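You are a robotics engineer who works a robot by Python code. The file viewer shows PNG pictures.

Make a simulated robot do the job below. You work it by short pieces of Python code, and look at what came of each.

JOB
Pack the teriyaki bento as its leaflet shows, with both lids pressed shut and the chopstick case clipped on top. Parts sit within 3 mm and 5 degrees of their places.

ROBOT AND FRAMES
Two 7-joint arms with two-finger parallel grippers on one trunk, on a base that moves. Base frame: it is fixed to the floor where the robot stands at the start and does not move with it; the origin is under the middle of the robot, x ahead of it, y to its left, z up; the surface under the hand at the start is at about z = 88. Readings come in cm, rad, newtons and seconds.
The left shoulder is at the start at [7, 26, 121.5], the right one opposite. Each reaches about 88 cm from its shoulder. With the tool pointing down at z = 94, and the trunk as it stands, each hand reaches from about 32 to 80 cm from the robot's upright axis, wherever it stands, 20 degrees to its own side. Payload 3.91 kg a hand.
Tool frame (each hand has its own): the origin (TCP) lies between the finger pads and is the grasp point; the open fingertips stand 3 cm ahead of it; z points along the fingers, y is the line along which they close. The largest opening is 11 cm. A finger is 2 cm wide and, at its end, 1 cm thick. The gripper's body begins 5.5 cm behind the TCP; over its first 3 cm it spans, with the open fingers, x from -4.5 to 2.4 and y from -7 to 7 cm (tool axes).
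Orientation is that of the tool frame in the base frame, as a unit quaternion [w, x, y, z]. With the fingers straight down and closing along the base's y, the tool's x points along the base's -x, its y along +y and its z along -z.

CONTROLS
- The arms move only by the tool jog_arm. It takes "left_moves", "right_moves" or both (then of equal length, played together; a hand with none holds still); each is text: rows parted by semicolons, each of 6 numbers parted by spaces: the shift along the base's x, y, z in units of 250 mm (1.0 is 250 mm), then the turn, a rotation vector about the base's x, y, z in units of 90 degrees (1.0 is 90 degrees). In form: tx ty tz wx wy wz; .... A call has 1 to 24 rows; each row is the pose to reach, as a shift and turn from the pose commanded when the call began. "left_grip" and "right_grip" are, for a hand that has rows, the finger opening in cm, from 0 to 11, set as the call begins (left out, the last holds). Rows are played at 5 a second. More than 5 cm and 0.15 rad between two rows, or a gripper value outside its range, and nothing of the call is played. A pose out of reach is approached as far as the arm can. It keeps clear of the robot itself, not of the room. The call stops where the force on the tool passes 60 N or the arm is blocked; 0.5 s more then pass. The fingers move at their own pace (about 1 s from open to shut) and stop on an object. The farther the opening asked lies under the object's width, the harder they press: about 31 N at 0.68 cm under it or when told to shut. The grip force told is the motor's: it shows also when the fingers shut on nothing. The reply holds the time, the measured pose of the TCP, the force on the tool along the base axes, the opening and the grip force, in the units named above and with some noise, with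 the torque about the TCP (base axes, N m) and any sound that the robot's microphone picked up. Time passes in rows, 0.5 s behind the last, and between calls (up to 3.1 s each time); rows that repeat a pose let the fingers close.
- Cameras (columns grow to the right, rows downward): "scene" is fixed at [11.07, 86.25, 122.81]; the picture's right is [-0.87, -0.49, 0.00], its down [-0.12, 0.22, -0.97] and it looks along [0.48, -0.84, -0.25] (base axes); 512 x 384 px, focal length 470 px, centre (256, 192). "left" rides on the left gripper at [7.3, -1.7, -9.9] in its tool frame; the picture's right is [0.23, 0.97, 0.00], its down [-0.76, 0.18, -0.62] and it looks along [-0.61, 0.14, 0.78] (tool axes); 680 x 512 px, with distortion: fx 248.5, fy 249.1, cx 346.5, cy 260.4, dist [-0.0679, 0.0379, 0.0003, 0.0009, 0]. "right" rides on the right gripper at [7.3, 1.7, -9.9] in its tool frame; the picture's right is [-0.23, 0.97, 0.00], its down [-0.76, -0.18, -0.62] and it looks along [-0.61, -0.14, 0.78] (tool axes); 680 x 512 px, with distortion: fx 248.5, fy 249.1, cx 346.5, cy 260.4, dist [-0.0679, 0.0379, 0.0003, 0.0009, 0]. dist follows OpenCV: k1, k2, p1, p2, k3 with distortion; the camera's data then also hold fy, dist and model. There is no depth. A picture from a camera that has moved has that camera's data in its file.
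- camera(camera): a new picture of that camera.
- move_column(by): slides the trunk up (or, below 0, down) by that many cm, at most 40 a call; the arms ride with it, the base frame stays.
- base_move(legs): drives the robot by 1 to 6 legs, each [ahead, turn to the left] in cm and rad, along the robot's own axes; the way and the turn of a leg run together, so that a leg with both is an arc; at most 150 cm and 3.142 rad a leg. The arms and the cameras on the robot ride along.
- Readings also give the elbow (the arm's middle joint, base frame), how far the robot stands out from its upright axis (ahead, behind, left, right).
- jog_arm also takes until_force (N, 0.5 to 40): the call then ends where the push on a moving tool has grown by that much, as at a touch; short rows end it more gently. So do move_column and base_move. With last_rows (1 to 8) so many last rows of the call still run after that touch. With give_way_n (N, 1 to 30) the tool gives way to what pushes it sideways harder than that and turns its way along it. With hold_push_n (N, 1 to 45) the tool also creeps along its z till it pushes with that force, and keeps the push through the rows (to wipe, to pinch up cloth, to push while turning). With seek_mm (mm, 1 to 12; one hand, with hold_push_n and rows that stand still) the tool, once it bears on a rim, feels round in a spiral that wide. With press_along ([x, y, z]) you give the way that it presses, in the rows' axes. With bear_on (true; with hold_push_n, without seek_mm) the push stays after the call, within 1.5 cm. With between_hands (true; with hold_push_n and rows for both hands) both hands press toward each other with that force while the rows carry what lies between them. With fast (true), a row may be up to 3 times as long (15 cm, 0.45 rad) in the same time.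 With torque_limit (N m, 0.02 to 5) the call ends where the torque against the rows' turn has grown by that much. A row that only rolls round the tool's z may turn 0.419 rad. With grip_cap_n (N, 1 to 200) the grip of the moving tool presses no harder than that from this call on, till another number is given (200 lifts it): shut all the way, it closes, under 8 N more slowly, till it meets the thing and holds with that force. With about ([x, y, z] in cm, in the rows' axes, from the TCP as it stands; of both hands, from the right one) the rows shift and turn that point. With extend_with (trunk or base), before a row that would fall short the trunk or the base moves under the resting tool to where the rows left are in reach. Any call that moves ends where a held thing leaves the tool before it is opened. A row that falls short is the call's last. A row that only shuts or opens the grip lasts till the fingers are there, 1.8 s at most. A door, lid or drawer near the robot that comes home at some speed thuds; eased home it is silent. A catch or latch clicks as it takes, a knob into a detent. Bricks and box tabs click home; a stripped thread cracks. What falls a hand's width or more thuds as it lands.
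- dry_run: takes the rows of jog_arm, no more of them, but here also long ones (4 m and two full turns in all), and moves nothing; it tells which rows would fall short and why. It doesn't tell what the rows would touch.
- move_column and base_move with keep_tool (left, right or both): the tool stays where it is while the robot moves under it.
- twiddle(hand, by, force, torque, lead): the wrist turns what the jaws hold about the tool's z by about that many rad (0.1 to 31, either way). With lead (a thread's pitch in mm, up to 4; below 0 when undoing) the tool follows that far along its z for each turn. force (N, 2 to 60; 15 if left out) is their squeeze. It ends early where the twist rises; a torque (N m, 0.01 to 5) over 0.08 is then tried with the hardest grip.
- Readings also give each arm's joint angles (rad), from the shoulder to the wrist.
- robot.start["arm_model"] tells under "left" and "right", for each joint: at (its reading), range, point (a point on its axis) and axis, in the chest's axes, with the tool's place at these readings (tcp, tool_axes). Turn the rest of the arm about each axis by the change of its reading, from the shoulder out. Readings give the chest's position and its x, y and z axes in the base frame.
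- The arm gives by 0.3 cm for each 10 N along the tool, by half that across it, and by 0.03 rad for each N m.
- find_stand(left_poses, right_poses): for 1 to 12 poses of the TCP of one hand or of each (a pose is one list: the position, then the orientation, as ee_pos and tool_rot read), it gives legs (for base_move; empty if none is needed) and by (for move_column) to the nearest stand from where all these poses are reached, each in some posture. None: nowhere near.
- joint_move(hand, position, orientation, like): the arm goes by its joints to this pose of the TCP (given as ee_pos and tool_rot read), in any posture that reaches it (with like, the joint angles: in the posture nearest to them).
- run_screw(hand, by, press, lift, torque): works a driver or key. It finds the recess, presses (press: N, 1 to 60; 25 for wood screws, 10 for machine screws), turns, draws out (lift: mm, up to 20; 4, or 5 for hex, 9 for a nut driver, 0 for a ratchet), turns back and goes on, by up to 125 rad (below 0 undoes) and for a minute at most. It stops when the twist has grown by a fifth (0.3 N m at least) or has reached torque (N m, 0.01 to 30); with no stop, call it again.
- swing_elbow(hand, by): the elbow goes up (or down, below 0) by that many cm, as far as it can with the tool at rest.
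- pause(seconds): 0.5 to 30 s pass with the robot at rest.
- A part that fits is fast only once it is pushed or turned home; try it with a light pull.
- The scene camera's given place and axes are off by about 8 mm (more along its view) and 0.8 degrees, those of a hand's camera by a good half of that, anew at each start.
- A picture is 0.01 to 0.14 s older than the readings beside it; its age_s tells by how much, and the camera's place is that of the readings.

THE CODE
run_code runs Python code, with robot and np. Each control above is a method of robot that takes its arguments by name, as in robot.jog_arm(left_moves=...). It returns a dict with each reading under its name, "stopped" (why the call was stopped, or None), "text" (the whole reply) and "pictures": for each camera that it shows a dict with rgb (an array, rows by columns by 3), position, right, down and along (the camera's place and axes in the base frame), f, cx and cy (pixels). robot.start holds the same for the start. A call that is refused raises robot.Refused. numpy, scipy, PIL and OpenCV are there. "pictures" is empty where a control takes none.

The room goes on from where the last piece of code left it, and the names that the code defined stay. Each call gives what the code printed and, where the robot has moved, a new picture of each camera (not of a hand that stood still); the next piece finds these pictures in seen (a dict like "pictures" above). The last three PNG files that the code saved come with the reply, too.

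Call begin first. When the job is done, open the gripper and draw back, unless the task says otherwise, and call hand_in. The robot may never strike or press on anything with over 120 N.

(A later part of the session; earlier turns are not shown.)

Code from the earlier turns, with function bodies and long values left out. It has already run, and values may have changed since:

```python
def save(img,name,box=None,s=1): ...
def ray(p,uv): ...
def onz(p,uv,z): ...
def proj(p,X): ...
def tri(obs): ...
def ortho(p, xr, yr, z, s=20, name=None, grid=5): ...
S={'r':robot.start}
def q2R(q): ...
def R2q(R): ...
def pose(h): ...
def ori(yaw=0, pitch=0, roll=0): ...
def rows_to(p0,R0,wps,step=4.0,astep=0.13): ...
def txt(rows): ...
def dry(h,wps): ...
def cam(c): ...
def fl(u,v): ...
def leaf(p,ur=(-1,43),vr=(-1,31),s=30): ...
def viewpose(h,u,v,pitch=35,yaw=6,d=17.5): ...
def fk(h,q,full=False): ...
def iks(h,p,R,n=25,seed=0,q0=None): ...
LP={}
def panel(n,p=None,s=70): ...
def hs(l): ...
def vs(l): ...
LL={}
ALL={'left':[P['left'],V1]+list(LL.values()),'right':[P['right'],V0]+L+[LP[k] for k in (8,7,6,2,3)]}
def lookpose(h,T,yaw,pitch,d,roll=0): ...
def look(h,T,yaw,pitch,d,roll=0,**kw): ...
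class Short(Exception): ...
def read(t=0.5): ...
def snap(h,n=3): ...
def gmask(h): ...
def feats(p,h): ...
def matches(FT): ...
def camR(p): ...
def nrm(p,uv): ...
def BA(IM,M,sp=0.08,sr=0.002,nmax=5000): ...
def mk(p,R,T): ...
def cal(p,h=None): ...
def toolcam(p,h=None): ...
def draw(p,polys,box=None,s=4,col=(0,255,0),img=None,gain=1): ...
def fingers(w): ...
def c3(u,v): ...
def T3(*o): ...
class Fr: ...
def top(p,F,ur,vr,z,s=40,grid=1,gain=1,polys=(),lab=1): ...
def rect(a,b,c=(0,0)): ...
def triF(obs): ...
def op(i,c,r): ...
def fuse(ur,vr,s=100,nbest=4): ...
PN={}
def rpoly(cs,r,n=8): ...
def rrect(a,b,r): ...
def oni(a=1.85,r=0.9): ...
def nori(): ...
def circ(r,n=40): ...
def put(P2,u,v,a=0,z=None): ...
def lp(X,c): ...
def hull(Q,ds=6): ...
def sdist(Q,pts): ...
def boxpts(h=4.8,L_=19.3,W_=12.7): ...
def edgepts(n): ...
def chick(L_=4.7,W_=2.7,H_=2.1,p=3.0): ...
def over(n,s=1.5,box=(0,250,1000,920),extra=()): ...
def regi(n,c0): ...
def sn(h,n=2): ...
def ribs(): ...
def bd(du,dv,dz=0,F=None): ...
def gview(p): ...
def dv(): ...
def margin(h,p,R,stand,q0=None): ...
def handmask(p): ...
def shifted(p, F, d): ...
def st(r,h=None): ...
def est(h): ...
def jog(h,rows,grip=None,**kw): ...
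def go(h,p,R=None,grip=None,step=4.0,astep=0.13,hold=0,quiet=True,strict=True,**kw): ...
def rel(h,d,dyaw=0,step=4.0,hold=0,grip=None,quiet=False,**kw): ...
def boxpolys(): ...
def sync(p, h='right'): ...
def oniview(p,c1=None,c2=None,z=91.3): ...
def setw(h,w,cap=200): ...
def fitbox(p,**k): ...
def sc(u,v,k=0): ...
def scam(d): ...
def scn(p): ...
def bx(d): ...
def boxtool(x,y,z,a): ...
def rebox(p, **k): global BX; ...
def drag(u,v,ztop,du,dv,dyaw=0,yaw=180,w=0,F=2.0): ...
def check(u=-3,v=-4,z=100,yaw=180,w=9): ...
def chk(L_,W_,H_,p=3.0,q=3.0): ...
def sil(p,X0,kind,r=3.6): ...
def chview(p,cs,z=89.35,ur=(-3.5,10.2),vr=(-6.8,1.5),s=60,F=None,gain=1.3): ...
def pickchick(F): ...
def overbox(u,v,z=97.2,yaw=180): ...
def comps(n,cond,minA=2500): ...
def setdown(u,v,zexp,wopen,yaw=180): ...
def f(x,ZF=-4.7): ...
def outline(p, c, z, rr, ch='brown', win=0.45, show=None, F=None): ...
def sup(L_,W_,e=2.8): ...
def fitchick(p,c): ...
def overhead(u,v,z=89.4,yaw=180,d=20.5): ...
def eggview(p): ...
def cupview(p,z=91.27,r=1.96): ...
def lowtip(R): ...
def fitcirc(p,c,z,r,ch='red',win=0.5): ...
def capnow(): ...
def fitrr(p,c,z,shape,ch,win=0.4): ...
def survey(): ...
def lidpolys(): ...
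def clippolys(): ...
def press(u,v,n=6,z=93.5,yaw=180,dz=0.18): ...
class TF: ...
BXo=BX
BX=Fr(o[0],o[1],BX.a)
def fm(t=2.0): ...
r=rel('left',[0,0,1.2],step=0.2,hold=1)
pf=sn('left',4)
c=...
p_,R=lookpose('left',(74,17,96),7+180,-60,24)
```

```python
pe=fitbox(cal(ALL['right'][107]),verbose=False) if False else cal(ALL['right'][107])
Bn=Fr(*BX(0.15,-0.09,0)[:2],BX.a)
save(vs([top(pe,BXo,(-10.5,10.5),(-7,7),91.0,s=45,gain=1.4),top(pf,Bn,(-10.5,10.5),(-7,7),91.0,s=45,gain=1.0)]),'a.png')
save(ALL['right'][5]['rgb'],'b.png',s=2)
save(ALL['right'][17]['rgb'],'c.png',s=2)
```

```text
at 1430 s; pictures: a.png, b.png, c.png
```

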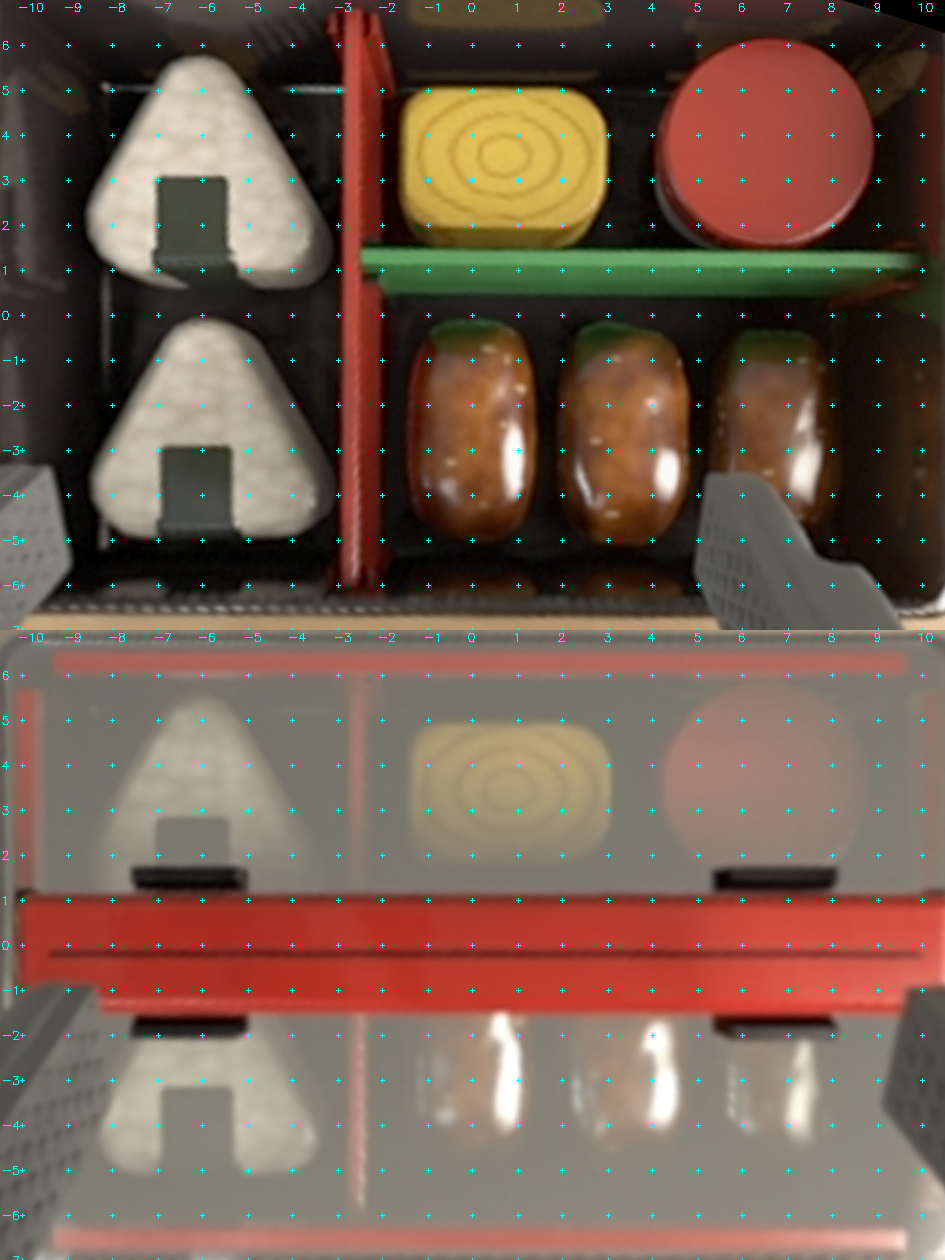

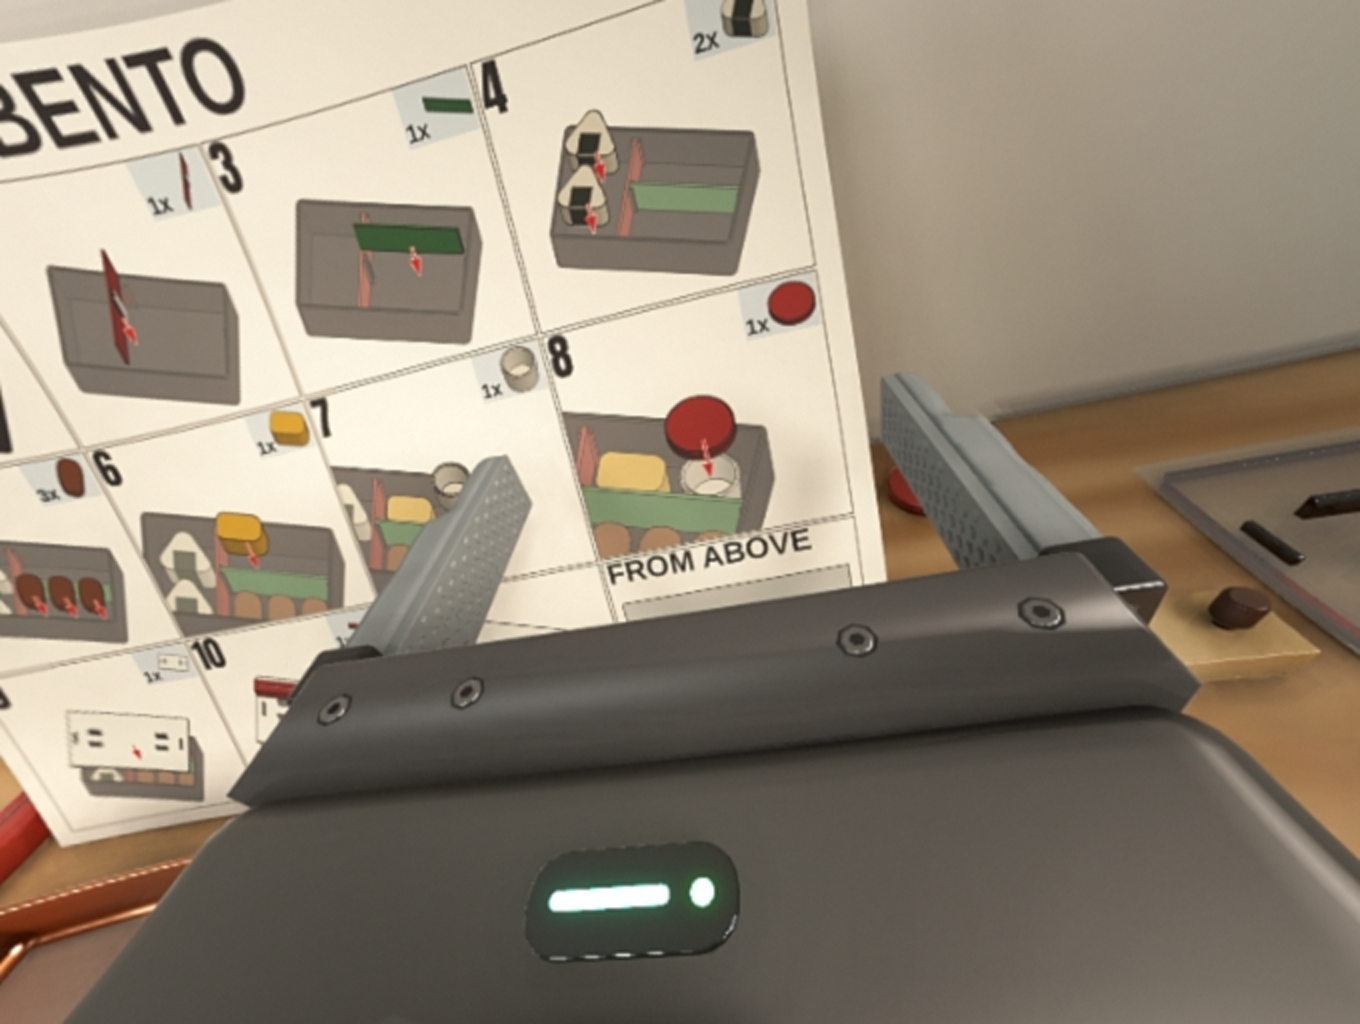

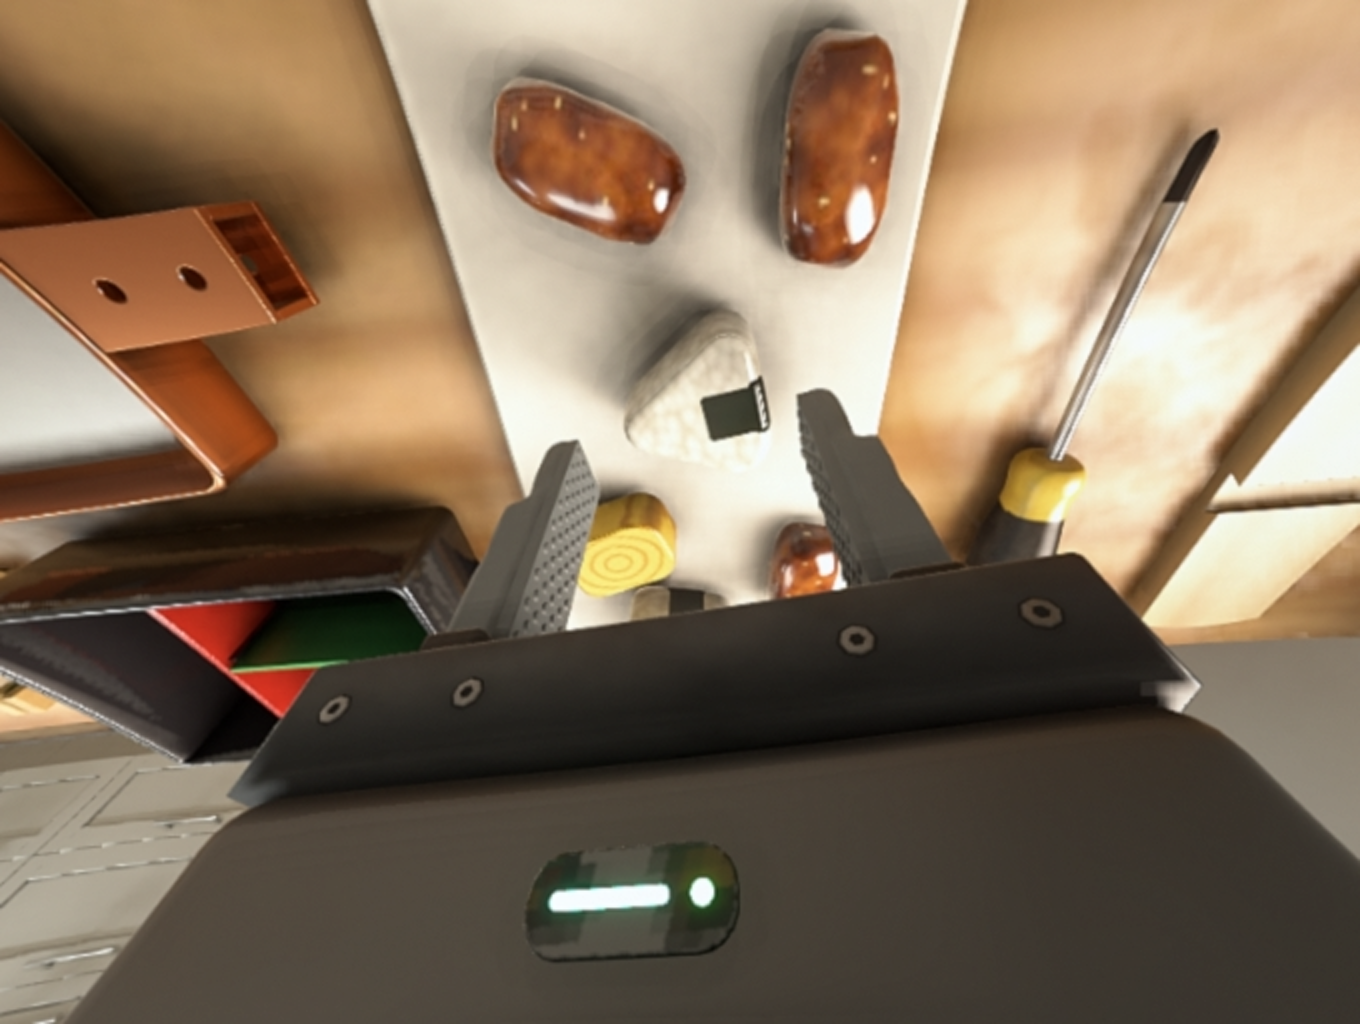

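```python
go('left',[46,40,116],ori(190,0),grip=11,hold=1)
p0,R0=est('right'); go('right',[50,-11,117],R0,grip=11,grip_cap_n=200,hold=6)
st(read(2))
s_=cam('scene'); save(s_['rgb'],'a.png',(0,90,420,384),3)
```

```text
l [ 45.9   40.07 115.88] box [-24.46   3.37] ypr [189.9  -0.1   0.1] F [-0.5, -0.5, 0.2] T [0.0, 0.03, 0.03] w 10.97 g 0.0 
r [ 49.91 -10.67 116.94] box [26.39  1.15] ypr [174.3  -0.1   0.1] F [-0.2, 0.3, 0.1] T [0.0, 0.03, 0.0] w 10.99 g 0.0
at 1436 s; pictures: scene, right, left, a.png
```

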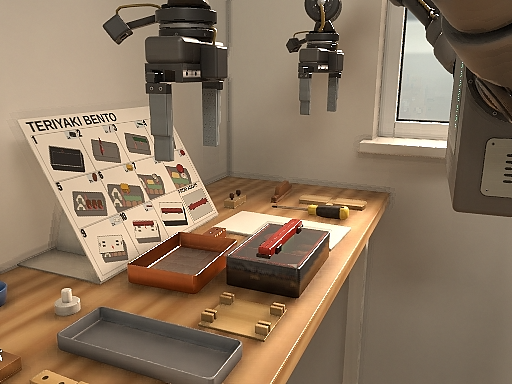

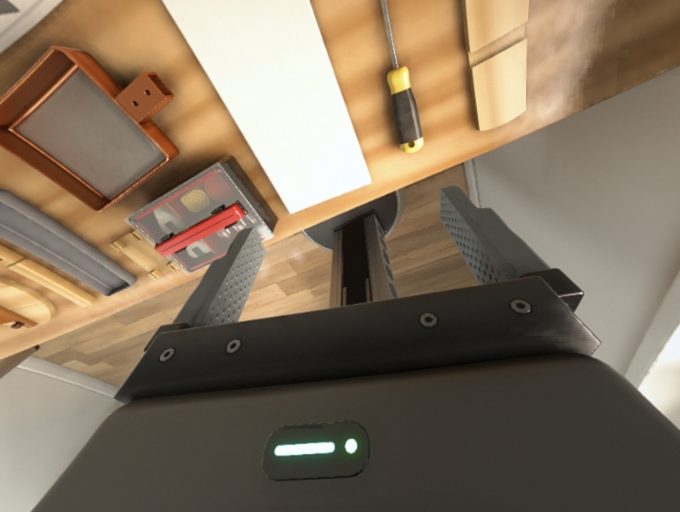

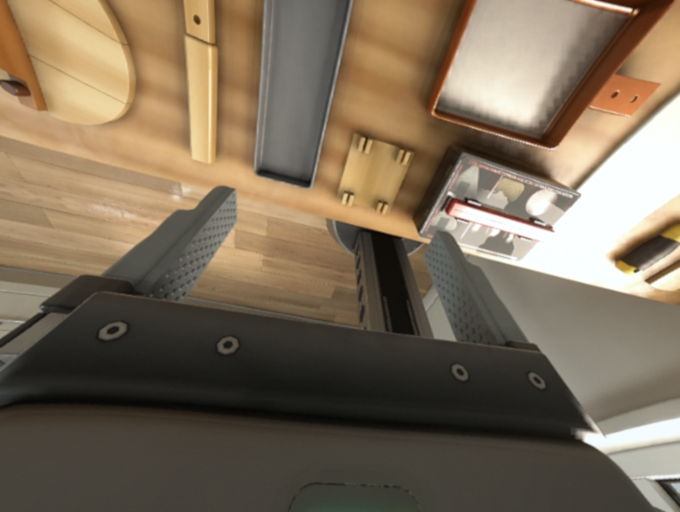

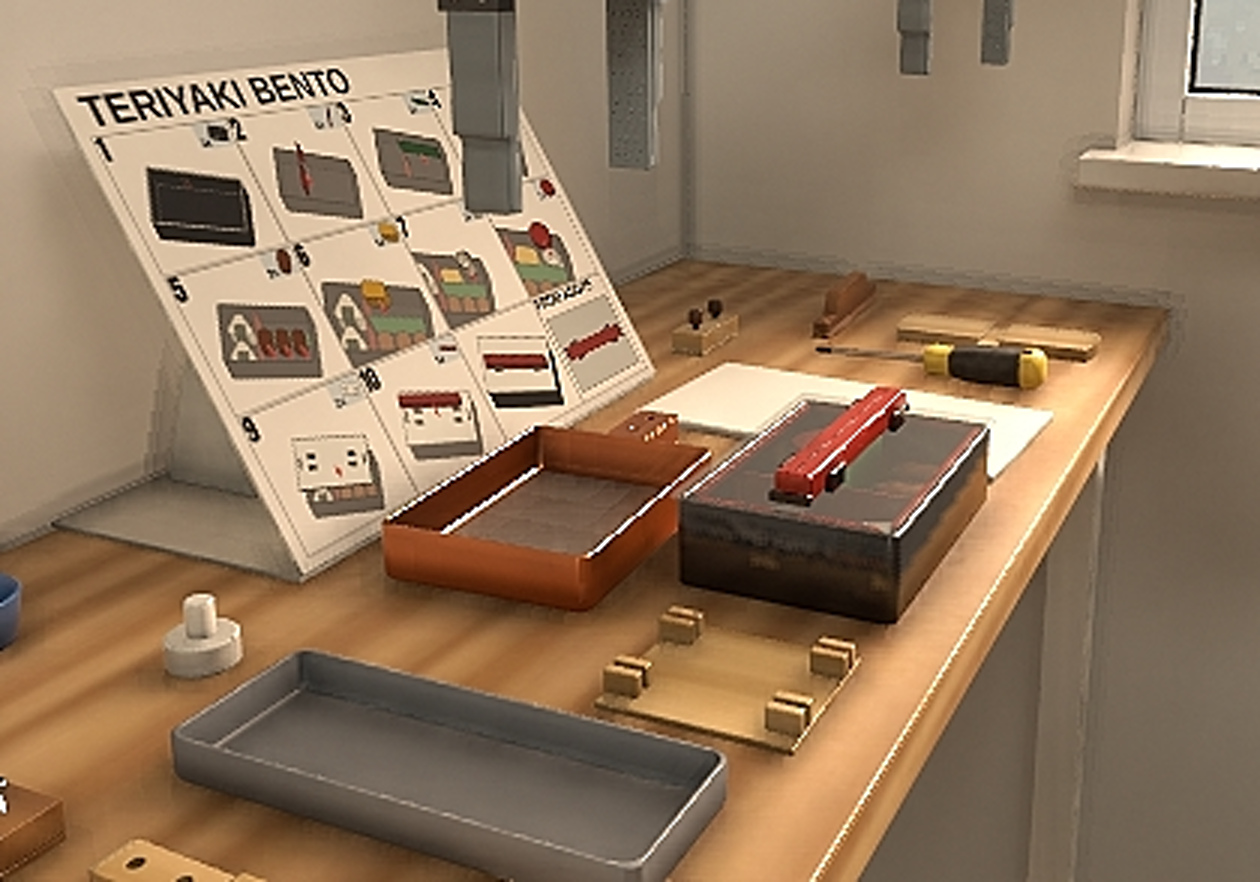

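Request:
hand_in()

```text
Handed in.
```

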